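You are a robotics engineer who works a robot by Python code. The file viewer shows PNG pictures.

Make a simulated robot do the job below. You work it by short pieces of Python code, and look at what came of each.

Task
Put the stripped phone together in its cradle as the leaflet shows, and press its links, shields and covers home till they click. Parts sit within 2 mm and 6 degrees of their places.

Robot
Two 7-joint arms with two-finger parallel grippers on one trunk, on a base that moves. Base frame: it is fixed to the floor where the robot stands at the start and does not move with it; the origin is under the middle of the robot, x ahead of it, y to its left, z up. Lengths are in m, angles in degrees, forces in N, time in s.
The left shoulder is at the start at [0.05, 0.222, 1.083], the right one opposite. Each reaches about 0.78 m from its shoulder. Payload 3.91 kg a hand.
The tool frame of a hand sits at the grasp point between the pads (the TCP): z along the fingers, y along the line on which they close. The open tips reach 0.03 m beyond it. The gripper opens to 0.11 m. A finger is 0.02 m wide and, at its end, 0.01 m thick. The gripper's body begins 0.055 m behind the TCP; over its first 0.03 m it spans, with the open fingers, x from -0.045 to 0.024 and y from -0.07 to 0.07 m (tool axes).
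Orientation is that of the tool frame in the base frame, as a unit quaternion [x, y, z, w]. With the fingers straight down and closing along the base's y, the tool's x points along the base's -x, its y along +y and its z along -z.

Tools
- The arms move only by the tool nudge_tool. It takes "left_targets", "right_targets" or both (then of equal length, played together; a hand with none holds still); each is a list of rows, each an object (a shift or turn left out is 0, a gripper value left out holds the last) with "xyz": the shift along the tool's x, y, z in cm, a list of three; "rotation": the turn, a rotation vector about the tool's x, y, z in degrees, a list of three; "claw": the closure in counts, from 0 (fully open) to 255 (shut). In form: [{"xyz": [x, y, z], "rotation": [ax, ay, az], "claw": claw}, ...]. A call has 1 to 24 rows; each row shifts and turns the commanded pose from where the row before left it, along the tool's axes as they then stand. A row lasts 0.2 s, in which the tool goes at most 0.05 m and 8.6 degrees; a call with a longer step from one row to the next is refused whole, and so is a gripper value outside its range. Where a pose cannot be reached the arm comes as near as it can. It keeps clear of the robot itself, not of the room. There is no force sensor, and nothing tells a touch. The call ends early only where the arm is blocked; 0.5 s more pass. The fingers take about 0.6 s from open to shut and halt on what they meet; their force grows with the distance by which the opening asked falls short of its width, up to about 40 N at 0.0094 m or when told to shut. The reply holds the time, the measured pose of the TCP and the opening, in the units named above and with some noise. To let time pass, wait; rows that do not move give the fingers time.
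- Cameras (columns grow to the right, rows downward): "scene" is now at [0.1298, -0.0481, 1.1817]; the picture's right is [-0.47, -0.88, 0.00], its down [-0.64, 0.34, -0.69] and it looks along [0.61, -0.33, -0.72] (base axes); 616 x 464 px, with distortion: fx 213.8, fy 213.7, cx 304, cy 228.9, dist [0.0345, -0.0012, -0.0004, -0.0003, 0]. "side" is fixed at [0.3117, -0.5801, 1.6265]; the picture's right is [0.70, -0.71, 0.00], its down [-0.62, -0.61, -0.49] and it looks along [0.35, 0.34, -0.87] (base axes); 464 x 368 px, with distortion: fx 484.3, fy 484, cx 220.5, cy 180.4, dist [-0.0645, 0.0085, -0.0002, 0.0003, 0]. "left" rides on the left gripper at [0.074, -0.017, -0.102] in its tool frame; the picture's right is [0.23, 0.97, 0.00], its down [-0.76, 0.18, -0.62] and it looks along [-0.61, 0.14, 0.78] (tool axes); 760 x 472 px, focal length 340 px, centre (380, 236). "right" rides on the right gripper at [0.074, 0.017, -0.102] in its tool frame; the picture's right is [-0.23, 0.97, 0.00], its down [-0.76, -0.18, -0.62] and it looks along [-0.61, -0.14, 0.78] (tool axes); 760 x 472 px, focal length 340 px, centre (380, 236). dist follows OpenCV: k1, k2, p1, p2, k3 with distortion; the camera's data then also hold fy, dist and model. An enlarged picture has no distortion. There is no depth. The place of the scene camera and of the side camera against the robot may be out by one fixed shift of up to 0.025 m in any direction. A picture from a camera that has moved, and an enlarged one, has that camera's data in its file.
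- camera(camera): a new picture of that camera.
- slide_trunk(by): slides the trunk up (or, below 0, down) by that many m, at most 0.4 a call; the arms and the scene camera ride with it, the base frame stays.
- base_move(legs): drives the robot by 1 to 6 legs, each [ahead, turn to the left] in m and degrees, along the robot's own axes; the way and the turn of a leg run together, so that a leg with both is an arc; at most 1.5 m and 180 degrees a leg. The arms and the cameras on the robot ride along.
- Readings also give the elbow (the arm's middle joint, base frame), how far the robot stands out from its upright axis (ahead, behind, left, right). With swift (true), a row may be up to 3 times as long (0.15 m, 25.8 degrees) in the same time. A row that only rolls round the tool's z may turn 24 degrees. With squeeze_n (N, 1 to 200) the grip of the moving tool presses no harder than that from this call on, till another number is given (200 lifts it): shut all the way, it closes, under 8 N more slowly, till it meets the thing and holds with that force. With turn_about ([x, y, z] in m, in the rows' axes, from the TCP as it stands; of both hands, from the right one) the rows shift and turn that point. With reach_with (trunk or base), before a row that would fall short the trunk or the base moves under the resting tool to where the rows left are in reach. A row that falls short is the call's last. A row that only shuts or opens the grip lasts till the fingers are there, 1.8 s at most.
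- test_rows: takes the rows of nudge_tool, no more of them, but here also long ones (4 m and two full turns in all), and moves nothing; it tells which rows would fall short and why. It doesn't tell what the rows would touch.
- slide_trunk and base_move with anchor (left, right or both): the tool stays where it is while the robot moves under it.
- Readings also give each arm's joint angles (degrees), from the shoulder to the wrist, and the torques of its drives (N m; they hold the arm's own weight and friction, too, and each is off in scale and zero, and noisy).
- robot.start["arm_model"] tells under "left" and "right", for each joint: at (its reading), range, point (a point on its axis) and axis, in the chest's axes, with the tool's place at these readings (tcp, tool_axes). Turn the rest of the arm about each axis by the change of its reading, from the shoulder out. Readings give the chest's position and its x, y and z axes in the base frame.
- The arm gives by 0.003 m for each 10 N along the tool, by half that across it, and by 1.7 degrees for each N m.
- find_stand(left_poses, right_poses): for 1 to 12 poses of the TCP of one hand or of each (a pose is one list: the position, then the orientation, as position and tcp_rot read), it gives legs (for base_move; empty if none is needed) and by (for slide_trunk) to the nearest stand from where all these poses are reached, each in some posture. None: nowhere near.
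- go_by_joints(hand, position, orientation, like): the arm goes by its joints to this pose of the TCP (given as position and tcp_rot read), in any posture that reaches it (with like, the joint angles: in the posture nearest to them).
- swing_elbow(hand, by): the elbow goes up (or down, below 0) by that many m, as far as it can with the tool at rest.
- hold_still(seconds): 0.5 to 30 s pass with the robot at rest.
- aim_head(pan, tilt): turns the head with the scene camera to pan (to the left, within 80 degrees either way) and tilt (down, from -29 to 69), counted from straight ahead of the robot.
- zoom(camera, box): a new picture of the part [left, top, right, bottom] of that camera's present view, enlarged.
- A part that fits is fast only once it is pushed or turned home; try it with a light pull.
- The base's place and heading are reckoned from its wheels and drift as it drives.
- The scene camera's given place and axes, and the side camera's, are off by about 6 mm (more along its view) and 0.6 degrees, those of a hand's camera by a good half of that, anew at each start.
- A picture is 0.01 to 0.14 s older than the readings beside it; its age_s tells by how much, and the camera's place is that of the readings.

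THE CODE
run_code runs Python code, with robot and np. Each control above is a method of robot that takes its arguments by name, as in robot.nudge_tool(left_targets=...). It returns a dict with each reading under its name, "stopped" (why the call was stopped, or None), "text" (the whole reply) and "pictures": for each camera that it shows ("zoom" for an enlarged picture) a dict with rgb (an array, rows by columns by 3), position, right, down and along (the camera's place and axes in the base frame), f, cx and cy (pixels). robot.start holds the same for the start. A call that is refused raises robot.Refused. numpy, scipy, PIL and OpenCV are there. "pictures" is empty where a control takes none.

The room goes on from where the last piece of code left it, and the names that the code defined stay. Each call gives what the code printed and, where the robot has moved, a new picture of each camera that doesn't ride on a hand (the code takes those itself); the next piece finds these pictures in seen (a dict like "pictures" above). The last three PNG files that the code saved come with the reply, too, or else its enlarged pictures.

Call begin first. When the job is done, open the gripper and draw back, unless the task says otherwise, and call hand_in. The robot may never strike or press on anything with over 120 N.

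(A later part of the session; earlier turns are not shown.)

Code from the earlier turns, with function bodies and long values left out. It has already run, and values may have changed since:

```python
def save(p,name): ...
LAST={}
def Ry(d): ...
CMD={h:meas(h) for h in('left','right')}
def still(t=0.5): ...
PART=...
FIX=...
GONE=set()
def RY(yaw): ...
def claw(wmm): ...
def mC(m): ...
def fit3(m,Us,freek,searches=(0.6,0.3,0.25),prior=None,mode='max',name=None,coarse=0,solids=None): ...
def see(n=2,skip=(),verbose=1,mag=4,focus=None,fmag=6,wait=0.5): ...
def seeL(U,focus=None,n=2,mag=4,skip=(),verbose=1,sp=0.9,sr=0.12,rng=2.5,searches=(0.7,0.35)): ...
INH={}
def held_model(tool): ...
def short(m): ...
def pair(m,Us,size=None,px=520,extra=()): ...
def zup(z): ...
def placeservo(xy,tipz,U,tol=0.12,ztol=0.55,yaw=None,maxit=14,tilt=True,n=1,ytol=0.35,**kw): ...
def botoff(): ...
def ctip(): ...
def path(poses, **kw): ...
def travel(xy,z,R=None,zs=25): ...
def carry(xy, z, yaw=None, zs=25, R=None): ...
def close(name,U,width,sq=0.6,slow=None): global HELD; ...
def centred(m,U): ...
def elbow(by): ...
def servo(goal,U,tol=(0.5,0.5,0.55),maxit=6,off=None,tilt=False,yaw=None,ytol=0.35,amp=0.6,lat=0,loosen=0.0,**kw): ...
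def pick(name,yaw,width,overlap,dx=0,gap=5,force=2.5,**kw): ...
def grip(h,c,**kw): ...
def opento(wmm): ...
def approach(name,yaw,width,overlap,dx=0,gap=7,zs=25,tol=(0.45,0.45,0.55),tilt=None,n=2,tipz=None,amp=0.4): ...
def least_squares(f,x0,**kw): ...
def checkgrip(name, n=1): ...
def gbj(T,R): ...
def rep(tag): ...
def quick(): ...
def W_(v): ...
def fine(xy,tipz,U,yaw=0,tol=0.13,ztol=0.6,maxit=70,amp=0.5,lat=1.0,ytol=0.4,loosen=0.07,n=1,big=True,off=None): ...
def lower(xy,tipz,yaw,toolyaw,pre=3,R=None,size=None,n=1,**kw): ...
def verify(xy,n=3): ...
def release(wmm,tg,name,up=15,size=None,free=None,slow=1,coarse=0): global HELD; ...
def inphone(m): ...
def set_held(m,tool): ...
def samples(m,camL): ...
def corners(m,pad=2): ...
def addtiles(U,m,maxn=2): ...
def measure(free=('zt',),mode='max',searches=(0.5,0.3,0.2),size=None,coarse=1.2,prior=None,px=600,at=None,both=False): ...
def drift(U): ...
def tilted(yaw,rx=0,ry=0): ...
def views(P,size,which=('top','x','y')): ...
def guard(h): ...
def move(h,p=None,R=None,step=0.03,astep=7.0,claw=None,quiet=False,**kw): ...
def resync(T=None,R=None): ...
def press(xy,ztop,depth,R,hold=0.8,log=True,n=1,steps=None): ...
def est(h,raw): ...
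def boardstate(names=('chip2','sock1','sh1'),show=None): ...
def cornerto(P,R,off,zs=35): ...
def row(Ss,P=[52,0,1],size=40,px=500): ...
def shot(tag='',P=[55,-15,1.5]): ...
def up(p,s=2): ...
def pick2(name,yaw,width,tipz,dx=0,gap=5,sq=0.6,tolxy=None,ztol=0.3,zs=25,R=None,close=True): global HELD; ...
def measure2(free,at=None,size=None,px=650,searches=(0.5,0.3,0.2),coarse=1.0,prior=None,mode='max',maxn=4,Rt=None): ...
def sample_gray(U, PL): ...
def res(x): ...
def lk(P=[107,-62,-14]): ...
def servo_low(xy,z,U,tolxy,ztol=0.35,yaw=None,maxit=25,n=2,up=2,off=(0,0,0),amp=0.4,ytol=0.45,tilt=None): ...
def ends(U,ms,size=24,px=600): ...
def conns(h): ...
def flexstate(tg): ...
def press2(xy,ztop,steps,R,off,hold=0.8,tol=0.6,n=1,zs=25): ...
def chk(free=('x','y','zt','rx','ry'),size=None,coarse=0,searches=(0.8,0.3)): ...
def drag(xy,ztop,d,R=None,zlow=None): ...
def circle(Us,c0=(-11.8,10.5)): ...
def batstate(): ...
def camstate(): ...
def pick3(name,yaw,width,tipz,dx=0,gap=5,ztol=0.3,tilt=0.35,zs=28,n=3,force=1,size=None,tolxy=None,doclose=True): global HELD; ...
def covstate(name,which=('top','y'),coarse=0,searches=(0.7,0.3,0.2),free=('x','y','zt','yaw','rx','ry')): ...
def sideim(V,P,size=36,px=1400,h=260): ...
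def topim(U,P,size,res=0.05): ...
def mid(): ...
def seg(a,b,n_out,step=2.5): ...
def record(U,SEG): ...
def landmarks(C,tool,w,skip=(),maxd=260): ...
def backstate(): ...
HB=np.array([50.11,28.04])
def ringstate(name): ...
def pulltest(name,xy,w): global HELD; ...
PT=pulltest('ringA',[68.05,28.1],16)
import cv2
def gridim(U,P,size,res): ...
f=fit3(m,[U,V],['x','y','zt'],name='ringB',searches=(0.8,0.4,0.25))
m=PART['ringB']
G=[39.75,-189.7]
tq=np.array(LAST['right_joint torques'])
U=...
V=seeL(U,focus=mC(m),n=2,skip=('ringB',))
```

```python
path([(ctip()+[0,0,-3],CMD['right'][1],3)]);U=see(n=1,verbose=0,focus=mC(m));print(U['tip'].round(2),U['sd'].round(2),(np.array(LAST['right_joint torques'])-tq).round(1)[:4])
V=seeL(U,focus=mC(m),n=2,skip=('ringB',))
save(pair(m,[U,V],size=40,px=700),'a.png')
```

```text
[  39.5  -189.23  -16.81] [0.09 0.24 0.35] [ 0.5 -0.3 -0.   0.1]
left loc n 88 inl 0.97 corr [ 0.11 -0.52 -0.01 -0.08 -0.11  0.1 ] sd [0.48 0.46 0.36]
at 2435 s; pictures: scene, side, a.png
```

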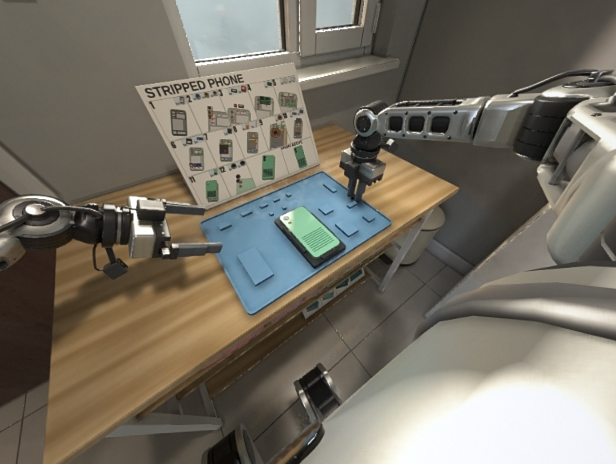

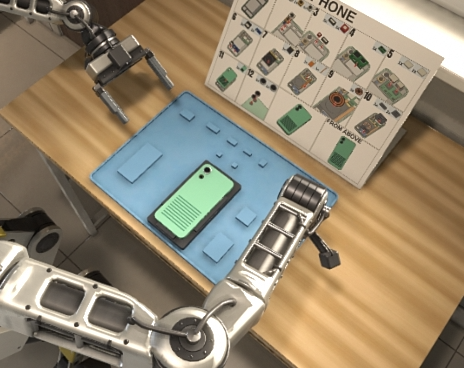

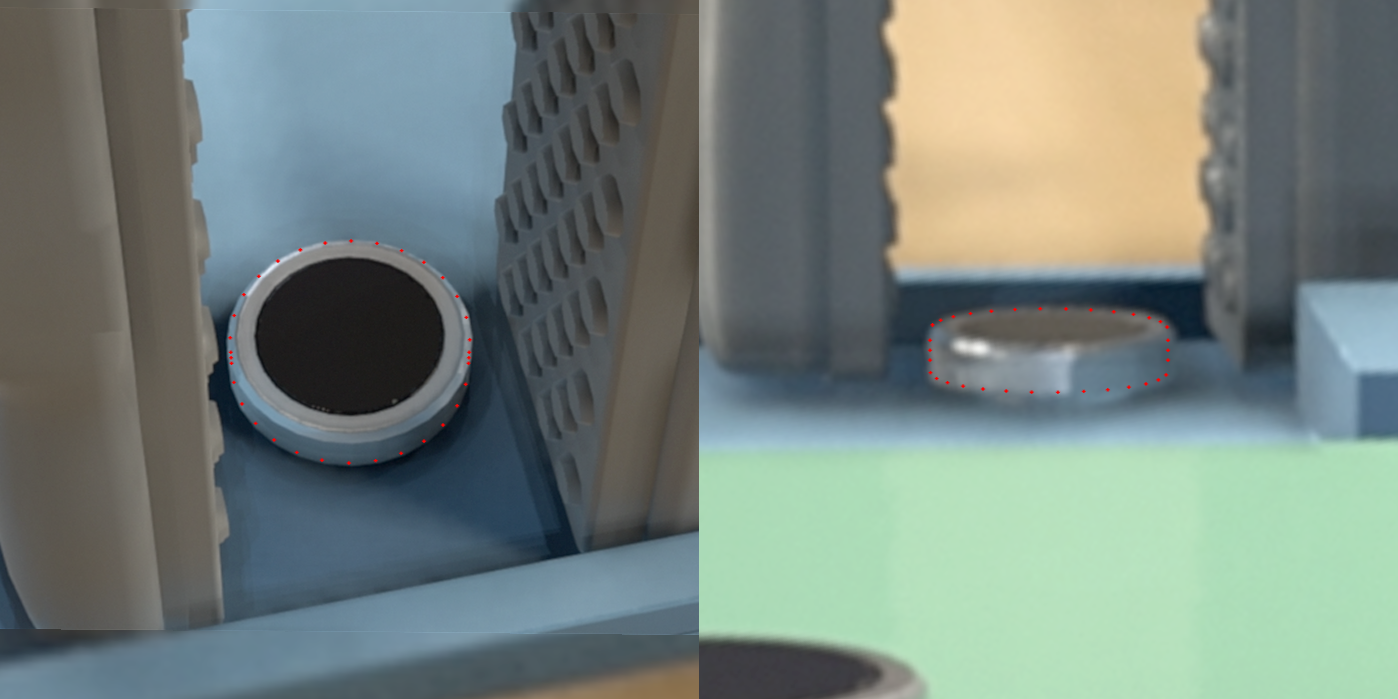

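```python
path([(ctip()+[0,0,-1],CMD['right'][1],2)]);U=see(n=1,verbose=0,focus=mC(m));print(U['tip'].round(2),U['sd'].round(2),(np.array(LAST['right_joint torques'])-tq).round(1)[:4])
V=seeL(U,focus=mC(m),n=2,skip=('ringB',))
save(pair(m,[U,V],size=40,px=700),'a.png')
```

```text
[  39.49 -189.53  -17.3 ] [0.1  0.24 0.36] [ 0.2 -0.4 -0.   0.1]
left loc n 89 inl 0.94 corr [ 0.13 -0.6  -0.02 -0.09 -0.1   0.1 ] sd [0.48 0.45 0.36]
at 2436 s; pictures: scene, side, a.png
```

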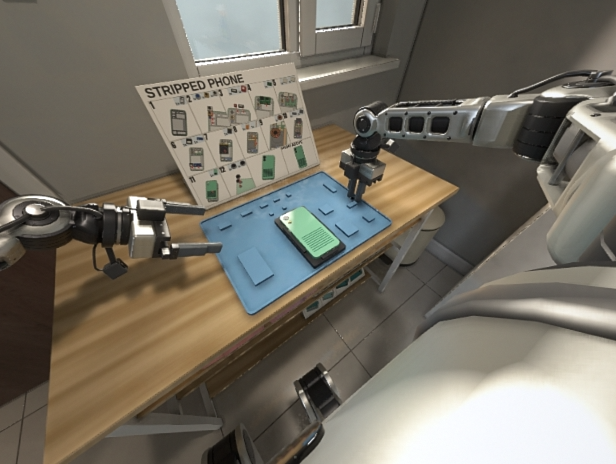

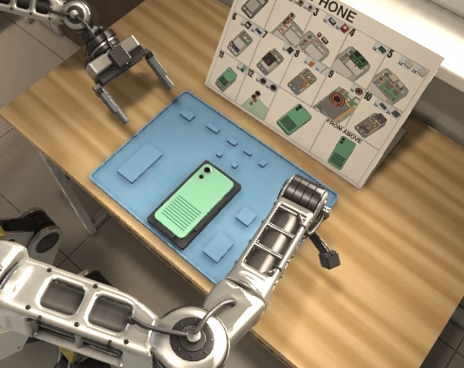

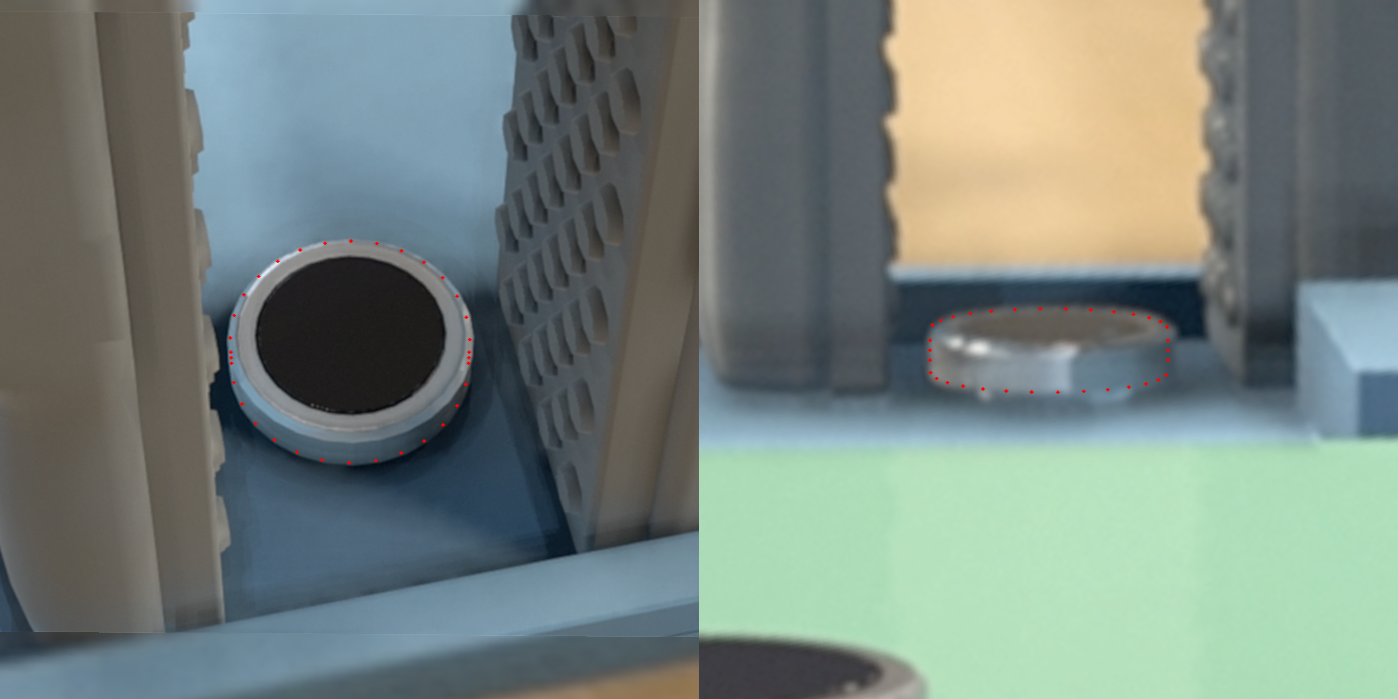

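```python
grip('right',255,squeeze_n=1);still(0.8)
U=see(n=1,focus=mC(m));V=seeL(U,focus=mC(m),n=2,skip=('ringB',));HELD='ringB';set_held(centred(PART['ringB'],U),U['tool']);print('w',LAST['right_width'],'off',INH['off'].round(2))
a=pair(held_model(U['tool']),[U,V],size=40,px=600)
if 0.012<LAST['right_width']<0.015:
    grip('right',255,squeeze_n=2);still(0.5)
    path([(ctip()+[0,0,2],CMD['right'][1],3),(ctip()+[0,0,14],CMD['right'][1],4)])
    U=see(n=1);h=held_model(U['tool']);V=seeL(U,focus=mC(h),n=2);print(LAST['right_width'])
    a=np.concatenate([a,pair(h,[U,V],size=40,px=600)],0)
save(a,'a.png')
```

```text
right loc n 13 inl 0.92 corr [ 0.46  0.33  0.2   0.03 -0.04 -0.02] sd [0.16 0.25 0.36] 
 tip [  39.35 -190.21  -17.39] cmd [  38.21 -191.08  -18.  ] yaw 90.03 tilt [-0.22  0.19] w 0.0136
left loc n 89 inl 0.96 corr [ 0.11 -0.53 -0.1  -0.09 -0.11  0.1 ] sd [0.48 0.45 0.36] 
w 0.0136 off [-5.77 -0.05 -2.92]
Traceback (most recent call last):
  File "code229", line 7, in <module>
    U=see(n=1);h=held_model(U['tool']);V=seeL(U,focus=mC(h),n=2);print(LAST['right_width'])
  File "code44", line 9, in see
    T+=picktiles('right',B,Wv([l[0] for l in Ls]),n,mag,T)
                           ~~^^^^^^^^^^^^^^^^^^^^
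  File "code43", line 3, in Wv
    def Wv(P): return PH+np.asarray(P,float)@RPH.T*1e-3
                         ~~~~~~~~~~~~~~~~~~~^~~~~~
ValueError: matmul: Input operand 1 has a mismatch in its core dimension 0, with gufunc signature (n?,k),(k,m?)->(n?,m?) (size 3 is different from 0)
at 2441 s; pictures: scene, side, 8750_zoom.png, 8751_zoom.png, 8757_zoom.png
```

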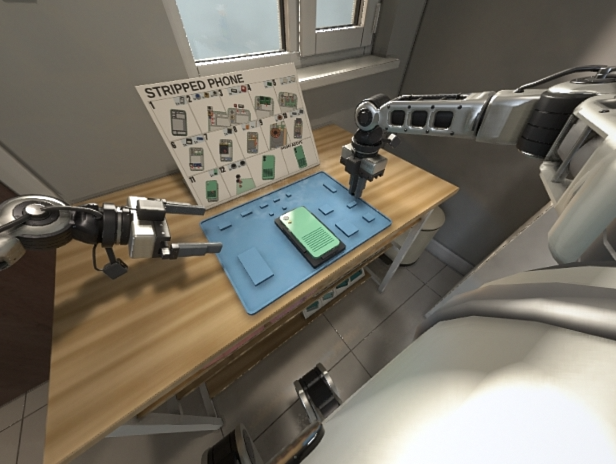

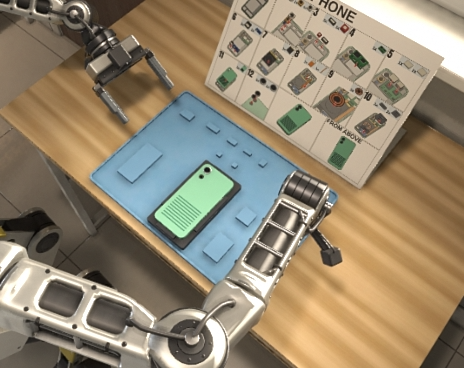

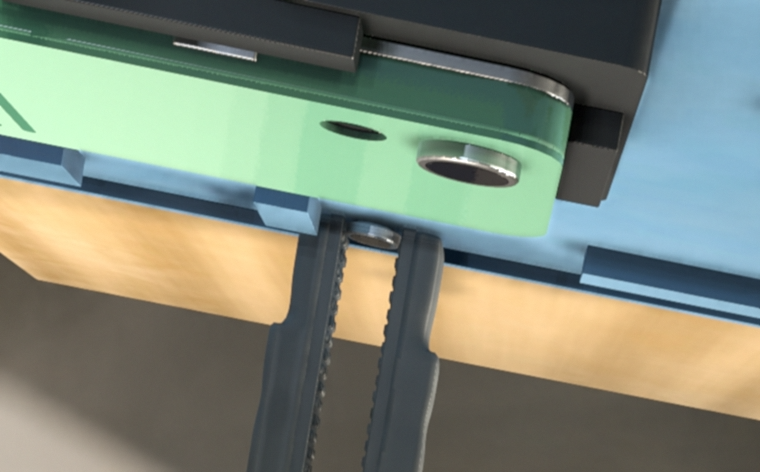

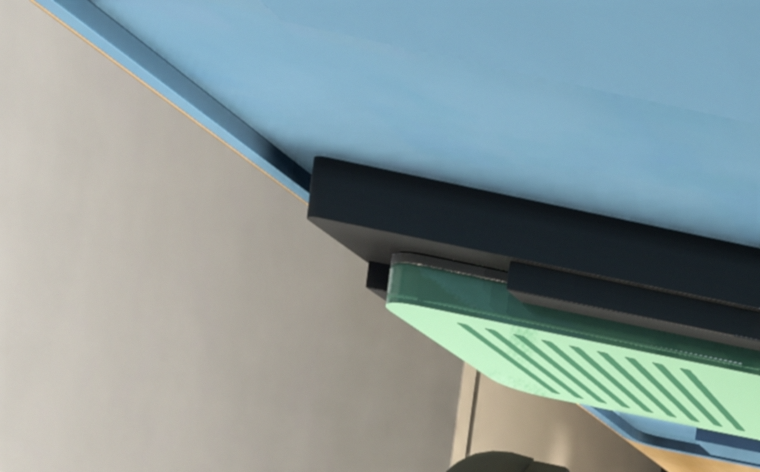

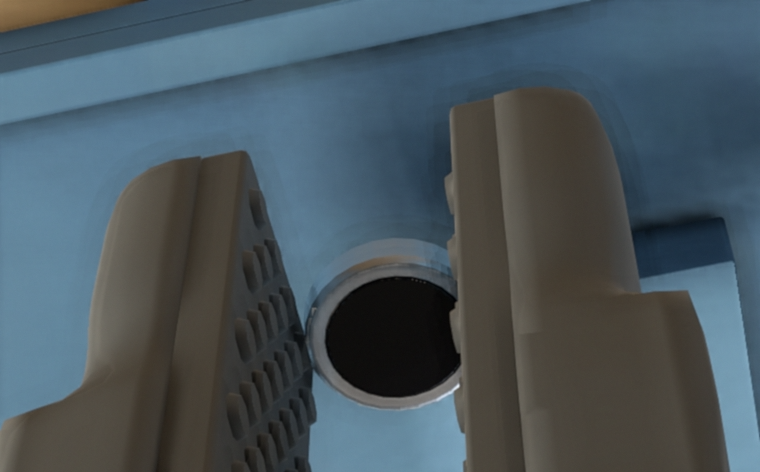

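```python
print(LAST['right_width'])
zup(25)
U,V,f=measure2(('x','y','zt','rx','ry'),at=(42,10,20,90),size=40,px=700,searches=(0.8,0.4,0.25),coarse=1.2,maxn=1)
print(U['tip'])
```

```text
0.0136
right loc n 53 inl 0.94 corr [ 0.3  -0.    0.13  0.01 -0.03  0.01] sd [0.12 0.08 0.3 ] 
 tip [42.25 11.13 19.84] cmd [42. 10. 20.] yaw 90.02 tilt [ 0.05 -0.08] w 0.0136
left loc n 91 inl 1.00 corr [ 0.03 -0.33 -0.02 -0.1  -0.1   0.14] sd [0.49 0.48 0.37] 
pred x=42.30 y=16.90 zt=24.10 yaw=-0.01 rx=-0.27 ry=-0.27 zb=21.40
fit  x=42.29 y=16.45 zt=24.26 yaw=-0.01 rx=-2.99 ry=-0.79 zb=21.56 n[20, 22] inl[14, 17] sd[0.05, 0.06, 0.04, 0.39, 0.73] t=2.70 sticks out -1.72
[42.2507 11.1289 19.8439]
at 2445 s; pictures: scene, side, a.png
```

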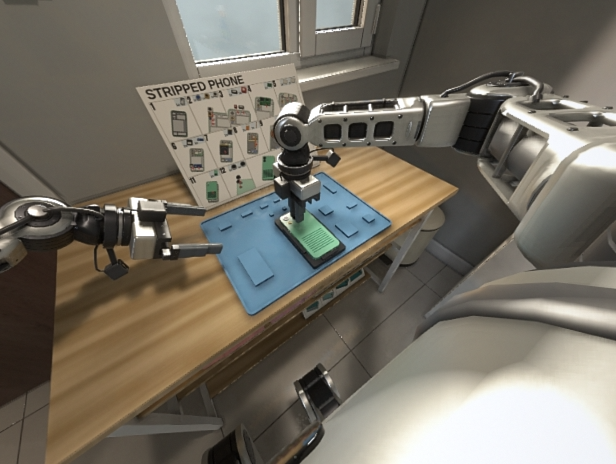

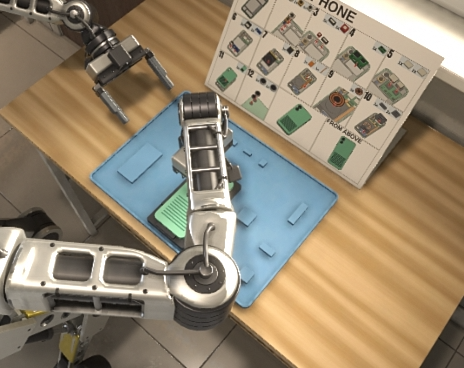

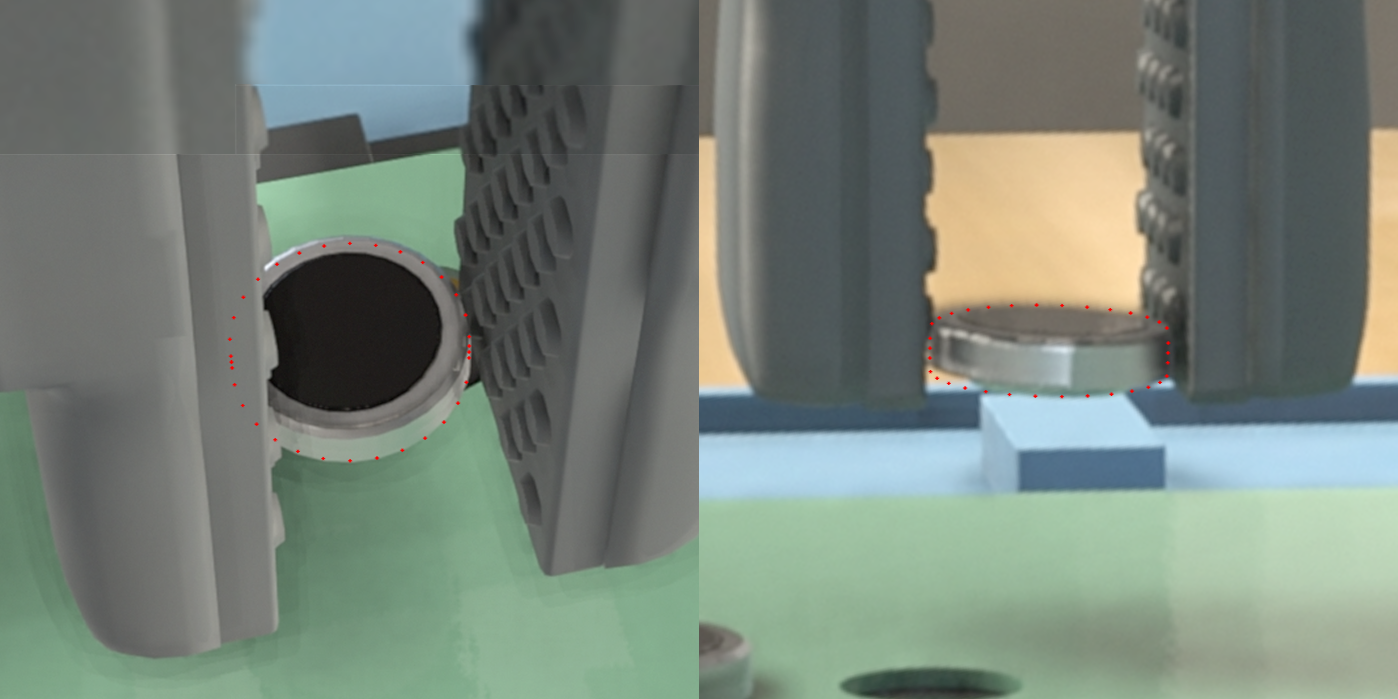

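```python
g=dict(x=42.3,y=16.7,zt=24.25,yaw=0,r=5.5,t=0,b=0,rx=-1,ry=0)
g=fit3(g,[U,V],['x','y','zt','r','rx','ry'],name='ringB',searches=(0.5,0.3,0.2),prior=dict(r=0.1,zt=0.2,rx=2,ry=1));print(short(g),g['r'])
a=pair(g,[U,V],size=30,px=700)
h=held_model(U['tool']);h.update(x=g['x'],y=g['y'],zt=g['zt'],rx=g['rx'],ry=g['ry'])
set_held(centred(h,U),U['tool']);print(INH['off'])
save(a,'a.png')
carry(HB,16,0)
U=see(n=3,verbose=2)
U=placeservo(HB,11,U,tol=0.6,ztol=0.7,yaw=None,n=3,maxit=3)
h=held_model(U['tool']);g2=fit3(dict(h,r=g['r'],t=0,b=0),[U],['x','y'],name='ringB',searches=(0.5,0.3,0.2));print(short(h).split(' n[')[0],'|',short(g2),LAST['right_width'],U['res'])
V=seeL(U,focus=mC(h),n=1)
save(pair(h,[U,V],size=60,px=700),'b.png')
```

```text
x=42.07 y=16.85 zt=24.40 yaw=0.00 rx=-3.74 ry=-0.94 zb=24.40 n[20, 22] inl[20, 16] sd[0.06, 0.05, 0.03, 0.04, 0.42, 0.57] 5.5798482518632095
[-5.7205 -0.05   -3.2173]
right loc n 46 inl 1.00 corr [-0.3   0.35  0.41 -0.    0.03  0.08] sd [0.13 0.08 0.2 ] {'crR': (13, 0.12), 'crT': (3, 0.07), 'holeB': (12, 0.03), 'back': (12, 0.04), 'ringA': (6, 0.25)}
 tip [45.87 27.57 17.67] cmd [44.39 28.09 16.  ] yaw 0.27 tilt [-0.23 -0.08] w 0.0136
  servo 2 ok err [-0.28 -0.09 -0.21] yawerr 0.00 tip [44.67 28.15 11.19] tilt [-0.1 -0.1] n 44 inl 0.91 sd [0.15 0.11 0.21] 
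x=50.39 y=28.13 zt=15.75 yaw=-89.85 rx=-1.04 ry=3.75 zb=13.05 | x=50.29 y=28.51 zt=15.75 yaw=-89.85 rx=-1.04 ry=3.75 zb=15.75 n[19] inl[17] sd[0.05, 0.06] 0.0136 {'crR': (12, 0.07), 'crT': (3, 0.09), 'holeB': (5, 0.06), 'back': (12, 0.09), 'ringA': (12, 0.13)}
left loc n 88 inl 1.00 corr [ 0.08 -0.28 -0.05 -0.09 -0.1   0.12] sd [0.49 0.47 0.38]
at 2452 s; pictures: scene, side, a.png, b.png
```

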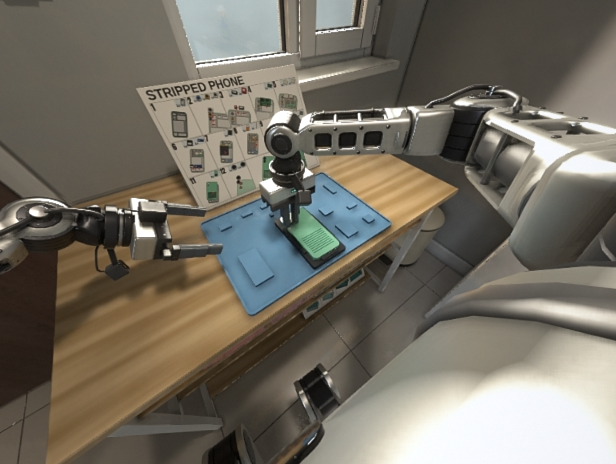

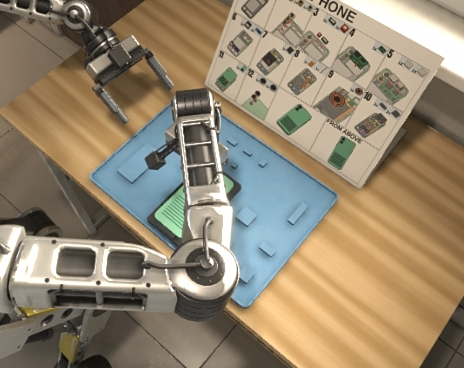

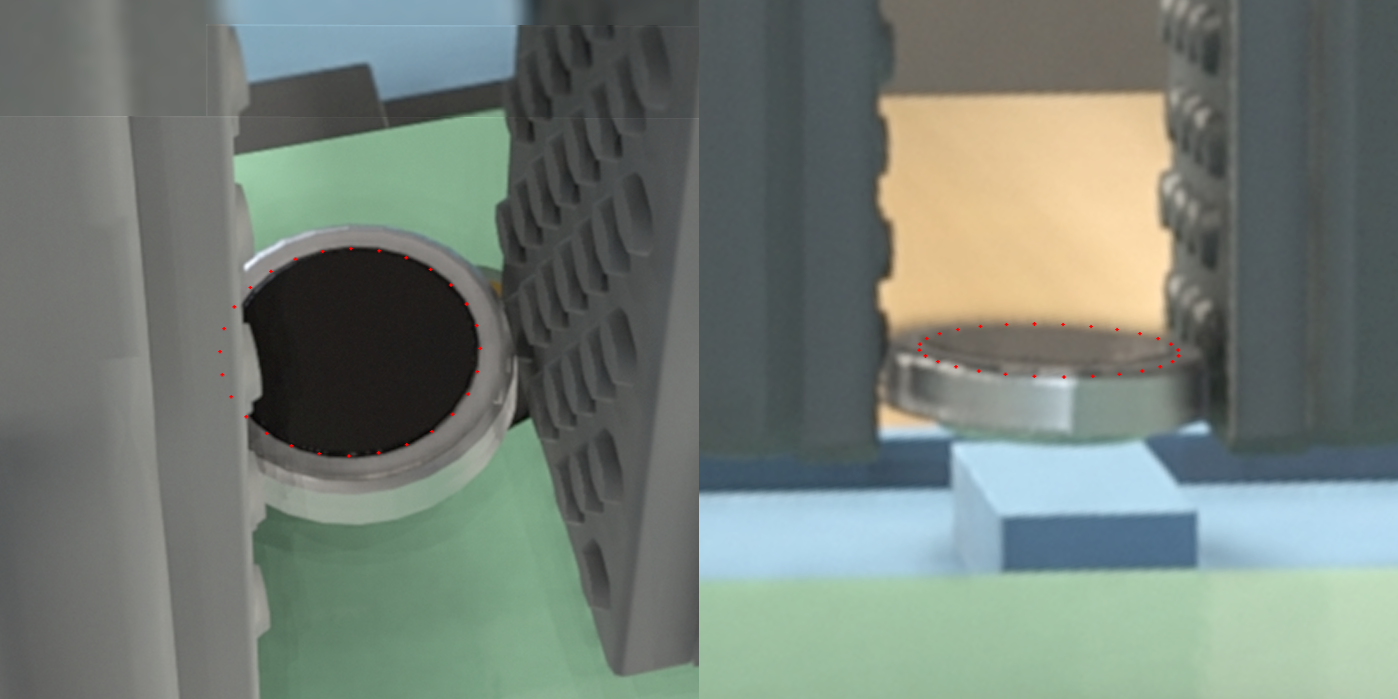

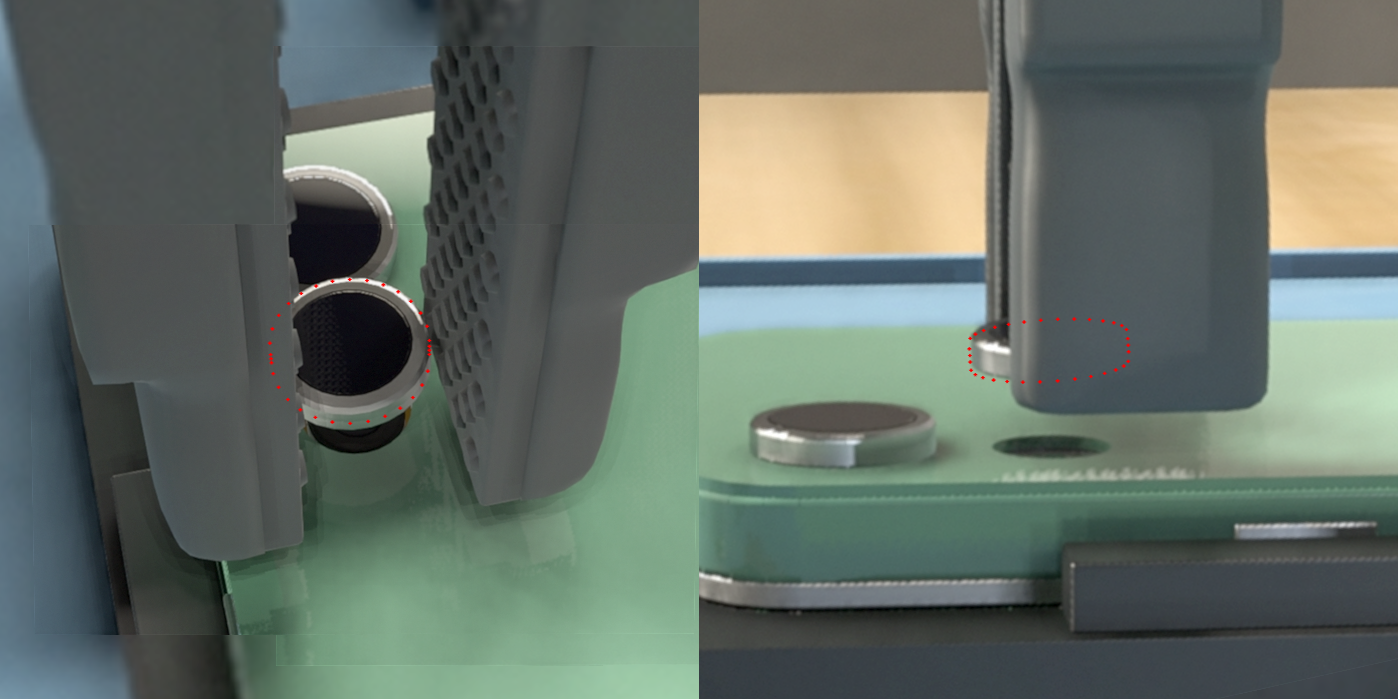

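```python
gA=fit3(dict(x=68.05,y=28.1,zt=8.67,yaw=0,r=6.5,t=0,b=0),[PT[0]],['x','y','r'],name='ringA',searches=(0.5,0.3,0.2),solids=[]);print(short(gA),gA['r'])
gA['zt']=8.67;FIX['glassA']=gA;GONE=set(GONE)|{'ringA'}
h=held_model(U['tool']);h.update(rx=0,ry=1,zt=h['zt']-0.05,y=h['y']+0.1);set_held(h,U['tool'])
U=see(n=3,verbose=2)
path([(ctip()+[0,0,-4],CMD['right'][1],4)]);U=see(n=3,verbose=2)
U=fine(HB,6.0,U,yaw=None,tol=0.17,ztol=0.45,maxit=40,n=3,amp=0.3,big=False)
h=held_model(U['tool']);g2=fit3(dict(h,r=5.5,t=0,b=0),[U],['x','y'],name='ringB',searches=(0.5,0.3,0.2));print(short(h).split(' n[')[0],'|',short(g2),LAST['right_width'],U['res'])
V=seeL(U,focus=mC(h),n=1)
save(pair(h,[U,V],size=44,px=700),'a.png')
```

```text
x=67.99 y=27.93 zt=8.67 yaw=0.00 zb=8.67 n[24] inl[22] sd[0.04, 0.05, 0.03] 6.2779269202212955
right loc n 44 inl 0.89 corr [ 0.39 -0.28  0.71 -0.07  0.01  0.1 ] sd [0.15 0.09 0.21] {'crR': (12, 0.12), 'crT': (3, 0.07), 'holeB': (5, 0.02), 'glassA': (12, 0.06), 'back': (12, 0.1)}
 tip [44.61 28.29 11.25] cmd [43.58 28.67 10.  ] yaw 0.21 tilt [-0.11 -0.15] w 0.0136
right loc n 40 inl 0.90 corr [ 0.42  0.09  0.68 -0.04 -0.    0.11] sd [0.18 0.1  0.23] {'crR': (11, 0.1), 'crT': (3, 0.04), 'glassA': (15, 0.04), 'back': (11, 0.08)}
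 tip [44.82 28.76  6.68] cmd [43.58 28.67  6.  ] yaw 0.22 tilt [-0.12 -0.09] w 0.0136
  fine 4 ok err [ 0.08  0.16 -0.26] yawerr 0.00 tip [44.3  27.8   6.26] tilt [-0.2 -0.1] n 40 inl 0.88 sd [0.17 0.09 0.19] 
x=50.03 y=27.88 zt=10.76 yaw=-89.75 rx=0.08 ry=1.09 zb=8.06 | x=50.04 y=28.08 zt=10.76 yaw=-89.75 rx=0.08 ry=1.09 zb=10.76 n[20] inl[15] sd[0.05, 0.07] 0.0136 {'crR': (13, 0.16), 'crT': (3, 0.03), 'glassA': (14, 0.06), 'back': (10, 0.06)}
left loc n 67 inl 0.99 corr [ 0.2  -0.37 -0.06 -0.09 -0.09  0.11] sd [0.51 0.48 0.39]
at 2460 s; pictures: scene, side, a.png
```

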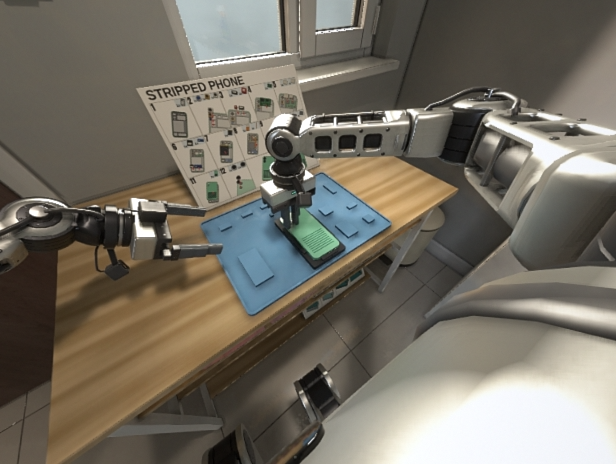

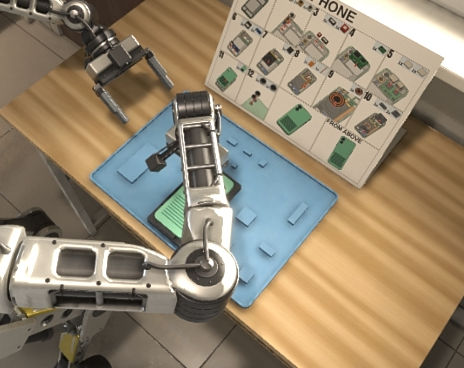

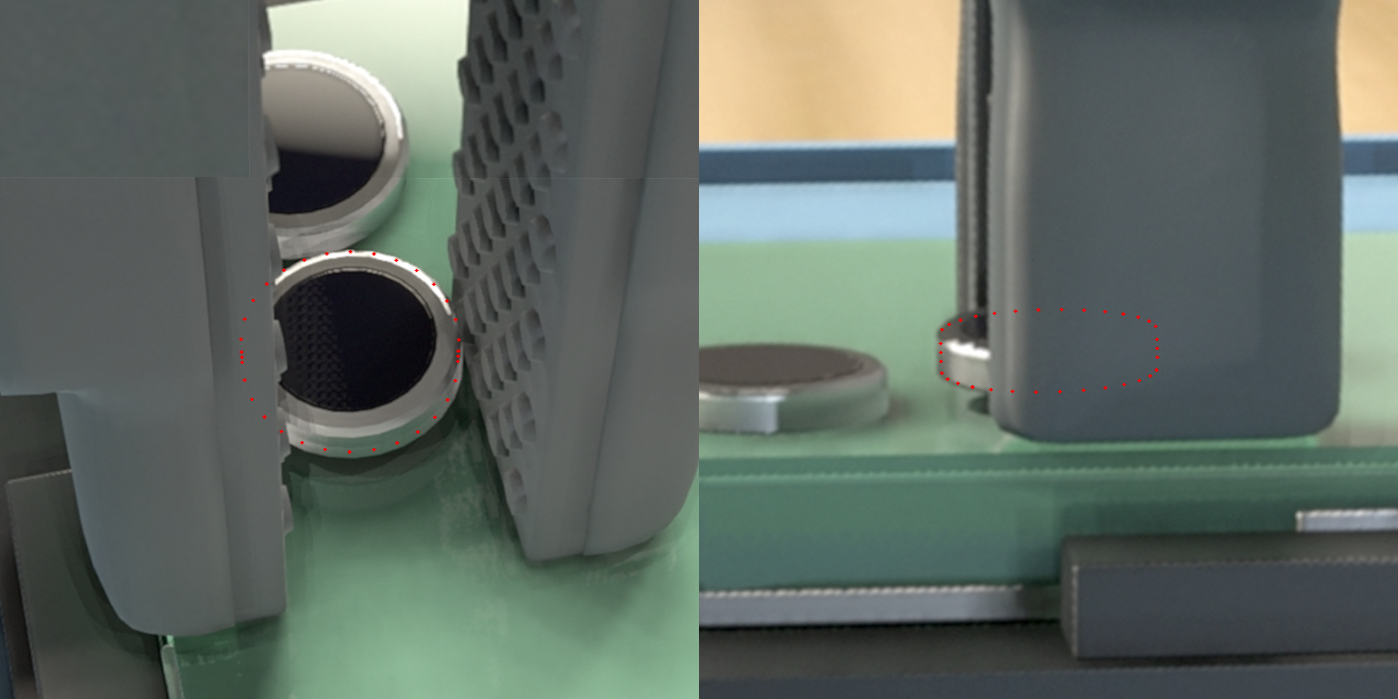

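```python
grip('right',claw(18.5),squeeze_n=1);still(0.6);print(LAST['right_width'])
path([(ctip()+[0,0,4],CMD['right'][1],3),(ctip()+[0,0,14],CMD['right'][1],2)])
HELD=None;FIX.pop('holeB');PART['ringB'].update(x=HB[0],y=HB[1],zt=8.67,sg=0.3);GONE.add('ringB')
U,V,f=ringstate('ringB')
save(pair(f,[U,V],size=44,px=700),'a.png')
save(sideim(V,[60,28,7],size=44,px=1400,h=460),'b.png')
```

```text
0.0184
ringB x=49.82 y=27.91 zt=8.65 yaw=0.00 rx=0.22 ry=-1.17 zb=5.95 n[29, 30] inl[19, 24] sd[0.05, 0.04, 0.03, 0.36, 0.43]
at 2464 s; pictures: scene, side, a.png, b.png
```

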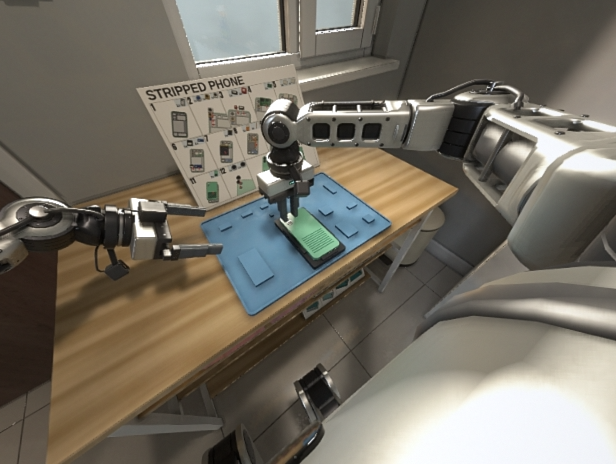

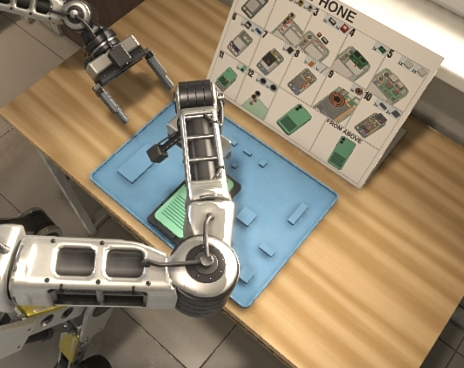

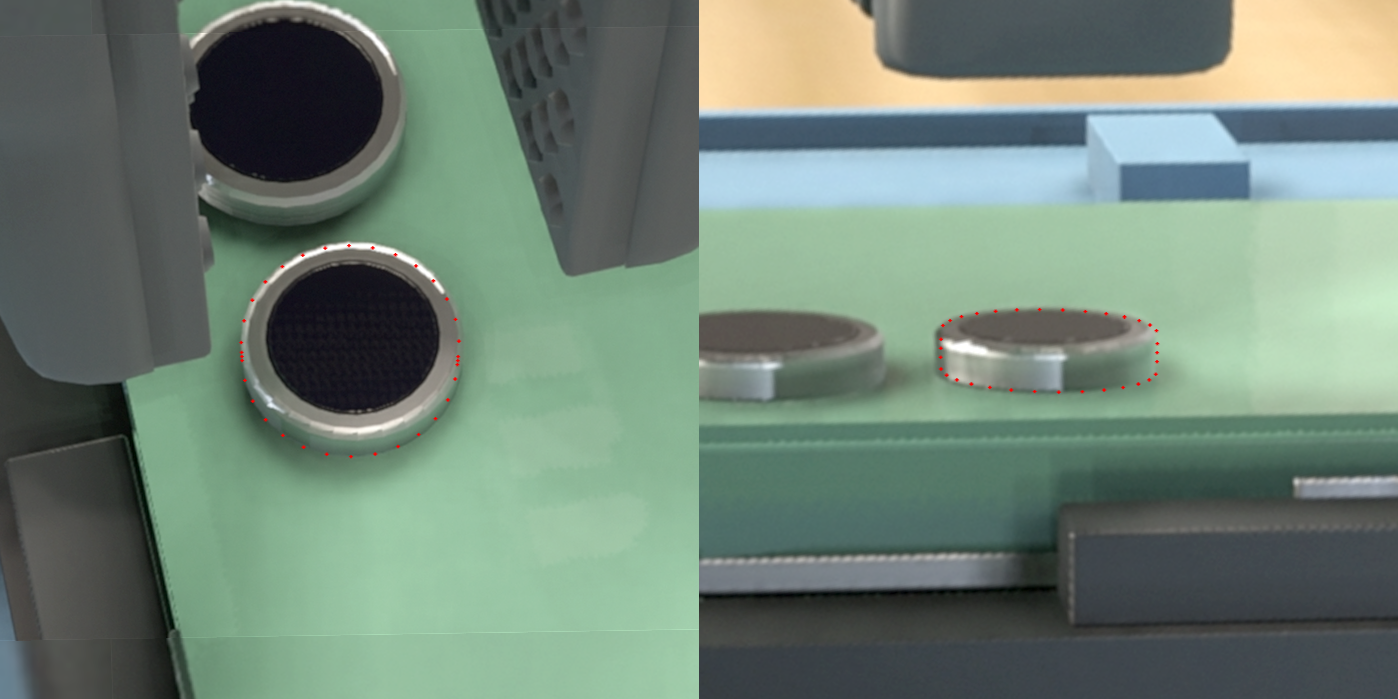

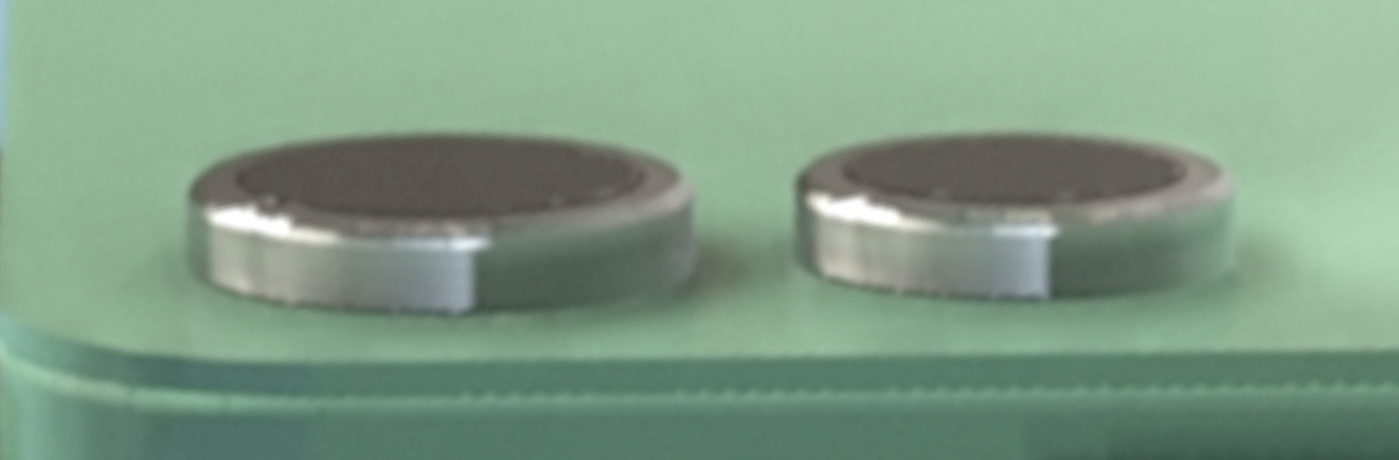

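```python
gB=fit3(dict(x=50.1,y=27.95,zt=8.67,yaw=0,r=5.3,t=0,b=0),[U],['x','y','r'],name='ringB',searches=(0.5,0.3,0.2),solids=[]);print(short(gB),gB['r'])
FIX['glassB']=gB
U=press2([48.0,28.0],8.67,[0,1,2,3.5,5.5],RY(0),[0,0,-0.55],n=3,zs=22)
PT2=pulltest('ringB',[47.0,28.0],14)
```

```text
x=50.06 y=27.66 zt=8.67 yaw=0.00 zb=8.67 n[28] inl[28] sd[0.04, 0.03, 0.02] 5.432564122414618
  servo 2 ok err [-0.2  -0.16  0.03] yawerr 0.00 tip [48.2  28.16  9.69] tilt [-0.  -0.1] n 27 inl 0.93 sd [0.17 0.1  0.2 ] 
  over 0.0 contact pt [47.93 28.45  8.83] F~0.5 dtq [-1.2  0.6 -0.7 -0.2] inl 0.88
  over 1.0 contact pt [48.4  28.46  8.83] F~3.9 dtq [-2.1  1.  -1.5 -0.5] inl 0.89
  over 2.0 contact pt [48.3  28.63  9.02] F~7.8 dtq [-2.7  0.9 -1.9 -0.5] inl 0.86
  over 3.5 contact pt [48.42 28.55  8.86] F~12.3 dtq [-3.3  0.7 -2.4 -0.6] inl 0.86
  over 5.5 contact pt [48.57 28.5   8.57] F~18.0 dtq [-4.3 -0.6 -3.1 -0.9] inl 0.93
  servo 1 ok err [ 0.57  0.01 -0.06] yawerr -0.15 tip [46.43 27.99 11.06] tilt [-0.1 -0. ] n 75 inl 0.81 sd [0.12 0.05 0.18] 
  low 2 True err [-0.47 -0.08 -0.22] yawerr -0.26 tip [47.47 28.08  6.42] tilt [ 0.  -0.1] inl 0.83 sd [0.12 0.05 0.17]
right loc n 64 inl 0.80 corr [ 0.75 -0.69  0.29 -0.03 -0.08 -0.02] sd [0.12 0.06 0.16] 
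 tip [47.6  27.82  6.31] cmd [46.26 28.11  6.26] yaw 0.17 tilt [ 0.15 -0.2 ] w 0.0135
w 0.0135
right loc n 29 inl 0.97 corr [-0.06 -0.63  0.14 -0.05 -0.01 -0.04] sd [0.18 0.1  0.2 ] 
 tip [48.46 27.51  8.43] cmd [46.26 28.11  8.26] yaw 0.23 tilt [ 0.07 -0.25] w 0.0
w 0.0 lift [ 0.86 -0.31  2.12]
at 2486 s; pictures: scene, side, a.png
```

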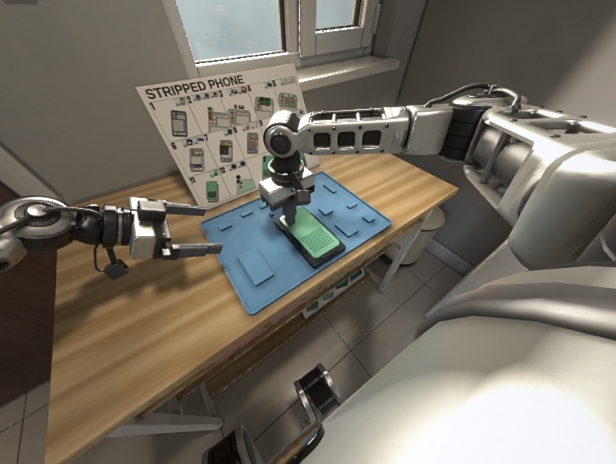

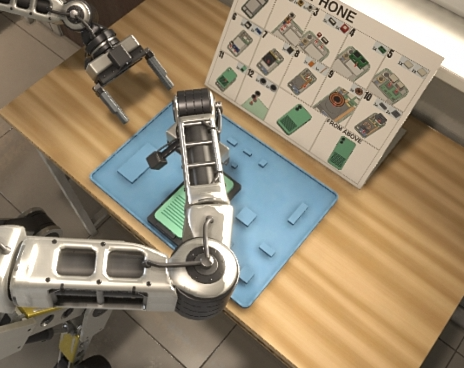

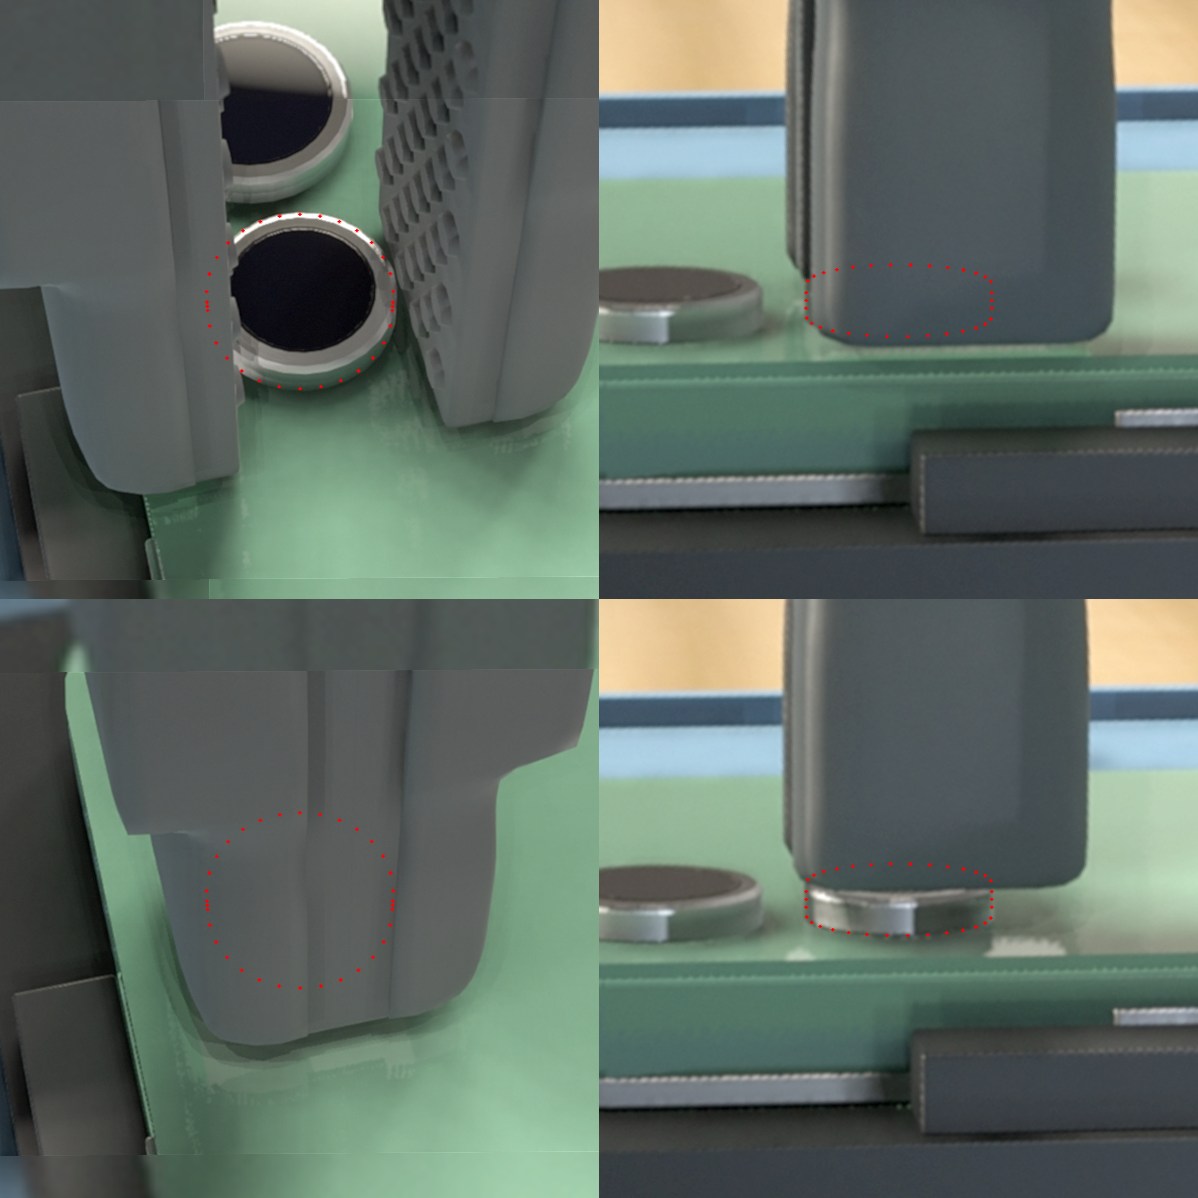

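```python
path([(ctip()+[0,0,6],CMD['right'][1],2)])
grip('right',255,squeeze_n=10)
for xy in [(47.5,28),(69,28)]:
    travel(xy,13,RY(0),zs=16);still(0.5)
    tq0=np.array(LAST['right_joint torques']);T=np.array([*xy,13.]);R=CMD['right'][1]
    path([(T+[0,0,-4],R,2),(T+[0,0,-9.5],R,5)]);still(0.8)
    print(xy,'dtq',(np.array(LAST['right_joint torques'])-tq0).round(1)[:4])
    path([(T+[0,0,-3],R,4),(T+[0,0,8],R,2)])
zup(35);grip('right',0,squeeze_n=200)
travel([30,-5],75,RY(0)*Ry(15),zs=75)
U=see(n=6,focus=[10,4,6],fmag=2,verbose=2)
V=seeL(U,n=3,focus=[59,28,7],verbose=0);addtiles(V,PART['back']);addtiles(U,PART['back'],maxn=4)
f=fit3(PART['back'],[U,V],['x','y','zt','yaw','rx','ry'],name='back',searches=(0.8,0.3));print(short(f))
for k in ('glassA','glassB'):
    print(k,short(fit3(FIX[k],[U],['x','y'],name='ring'+k[-1],searches=(0.5,0.3,0.2),solids=[])))
save(np.array(topim(U,[4,4,6],(190,110),0.18)),'a.png')
save(sideim(V,[4,28,3],size=190,px=1500,h=460),'b.png')
```

```text
(47.5, 28) dtq [-3.9 -1.  -2.8 -0. ]
(69, 28) dtq [-4.1 -0.9 -2.7 -0.1]
right loc n 86 inl 0.85 corr [-0.14 -1.41 -0.36 -0.18 -0.02 -0.01] sd [0.12 0.09 0.19] {'crR': (17, 0.03), 'crT': (18, 0.19), 'glassA': (20, 0.07), 'glassB': (12, 0.21), 'back': (19, 0.03)}
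 tip [30.75 -6.82 74.36] cmd [30. -5. 75.] yaw 0.14 tilt [-14.84  -0.14] w 0.1098
x=4.16 y=4.18 zt=5.96 yaw=-0.14 rx=0.02 ry=0.02 zb=4.80 n[22, 48] inl[22, 48] sd[0.03, 0.04, 0.02, 0.05, 0.04, 0.02]
glassA x=68.07 y=28.08 zt=8.67 yaw=0.00 zb=8.67 n[28] inl[28] sd[0.04, 0.04]
glassB x=50.23 y=27.93 zt=8.67 yaw=0.00 zb=8.67 n[15] inl[12] sd[0.06, 0.05]
at 2504 s; pictures: scene, side, a.png, b.png
```

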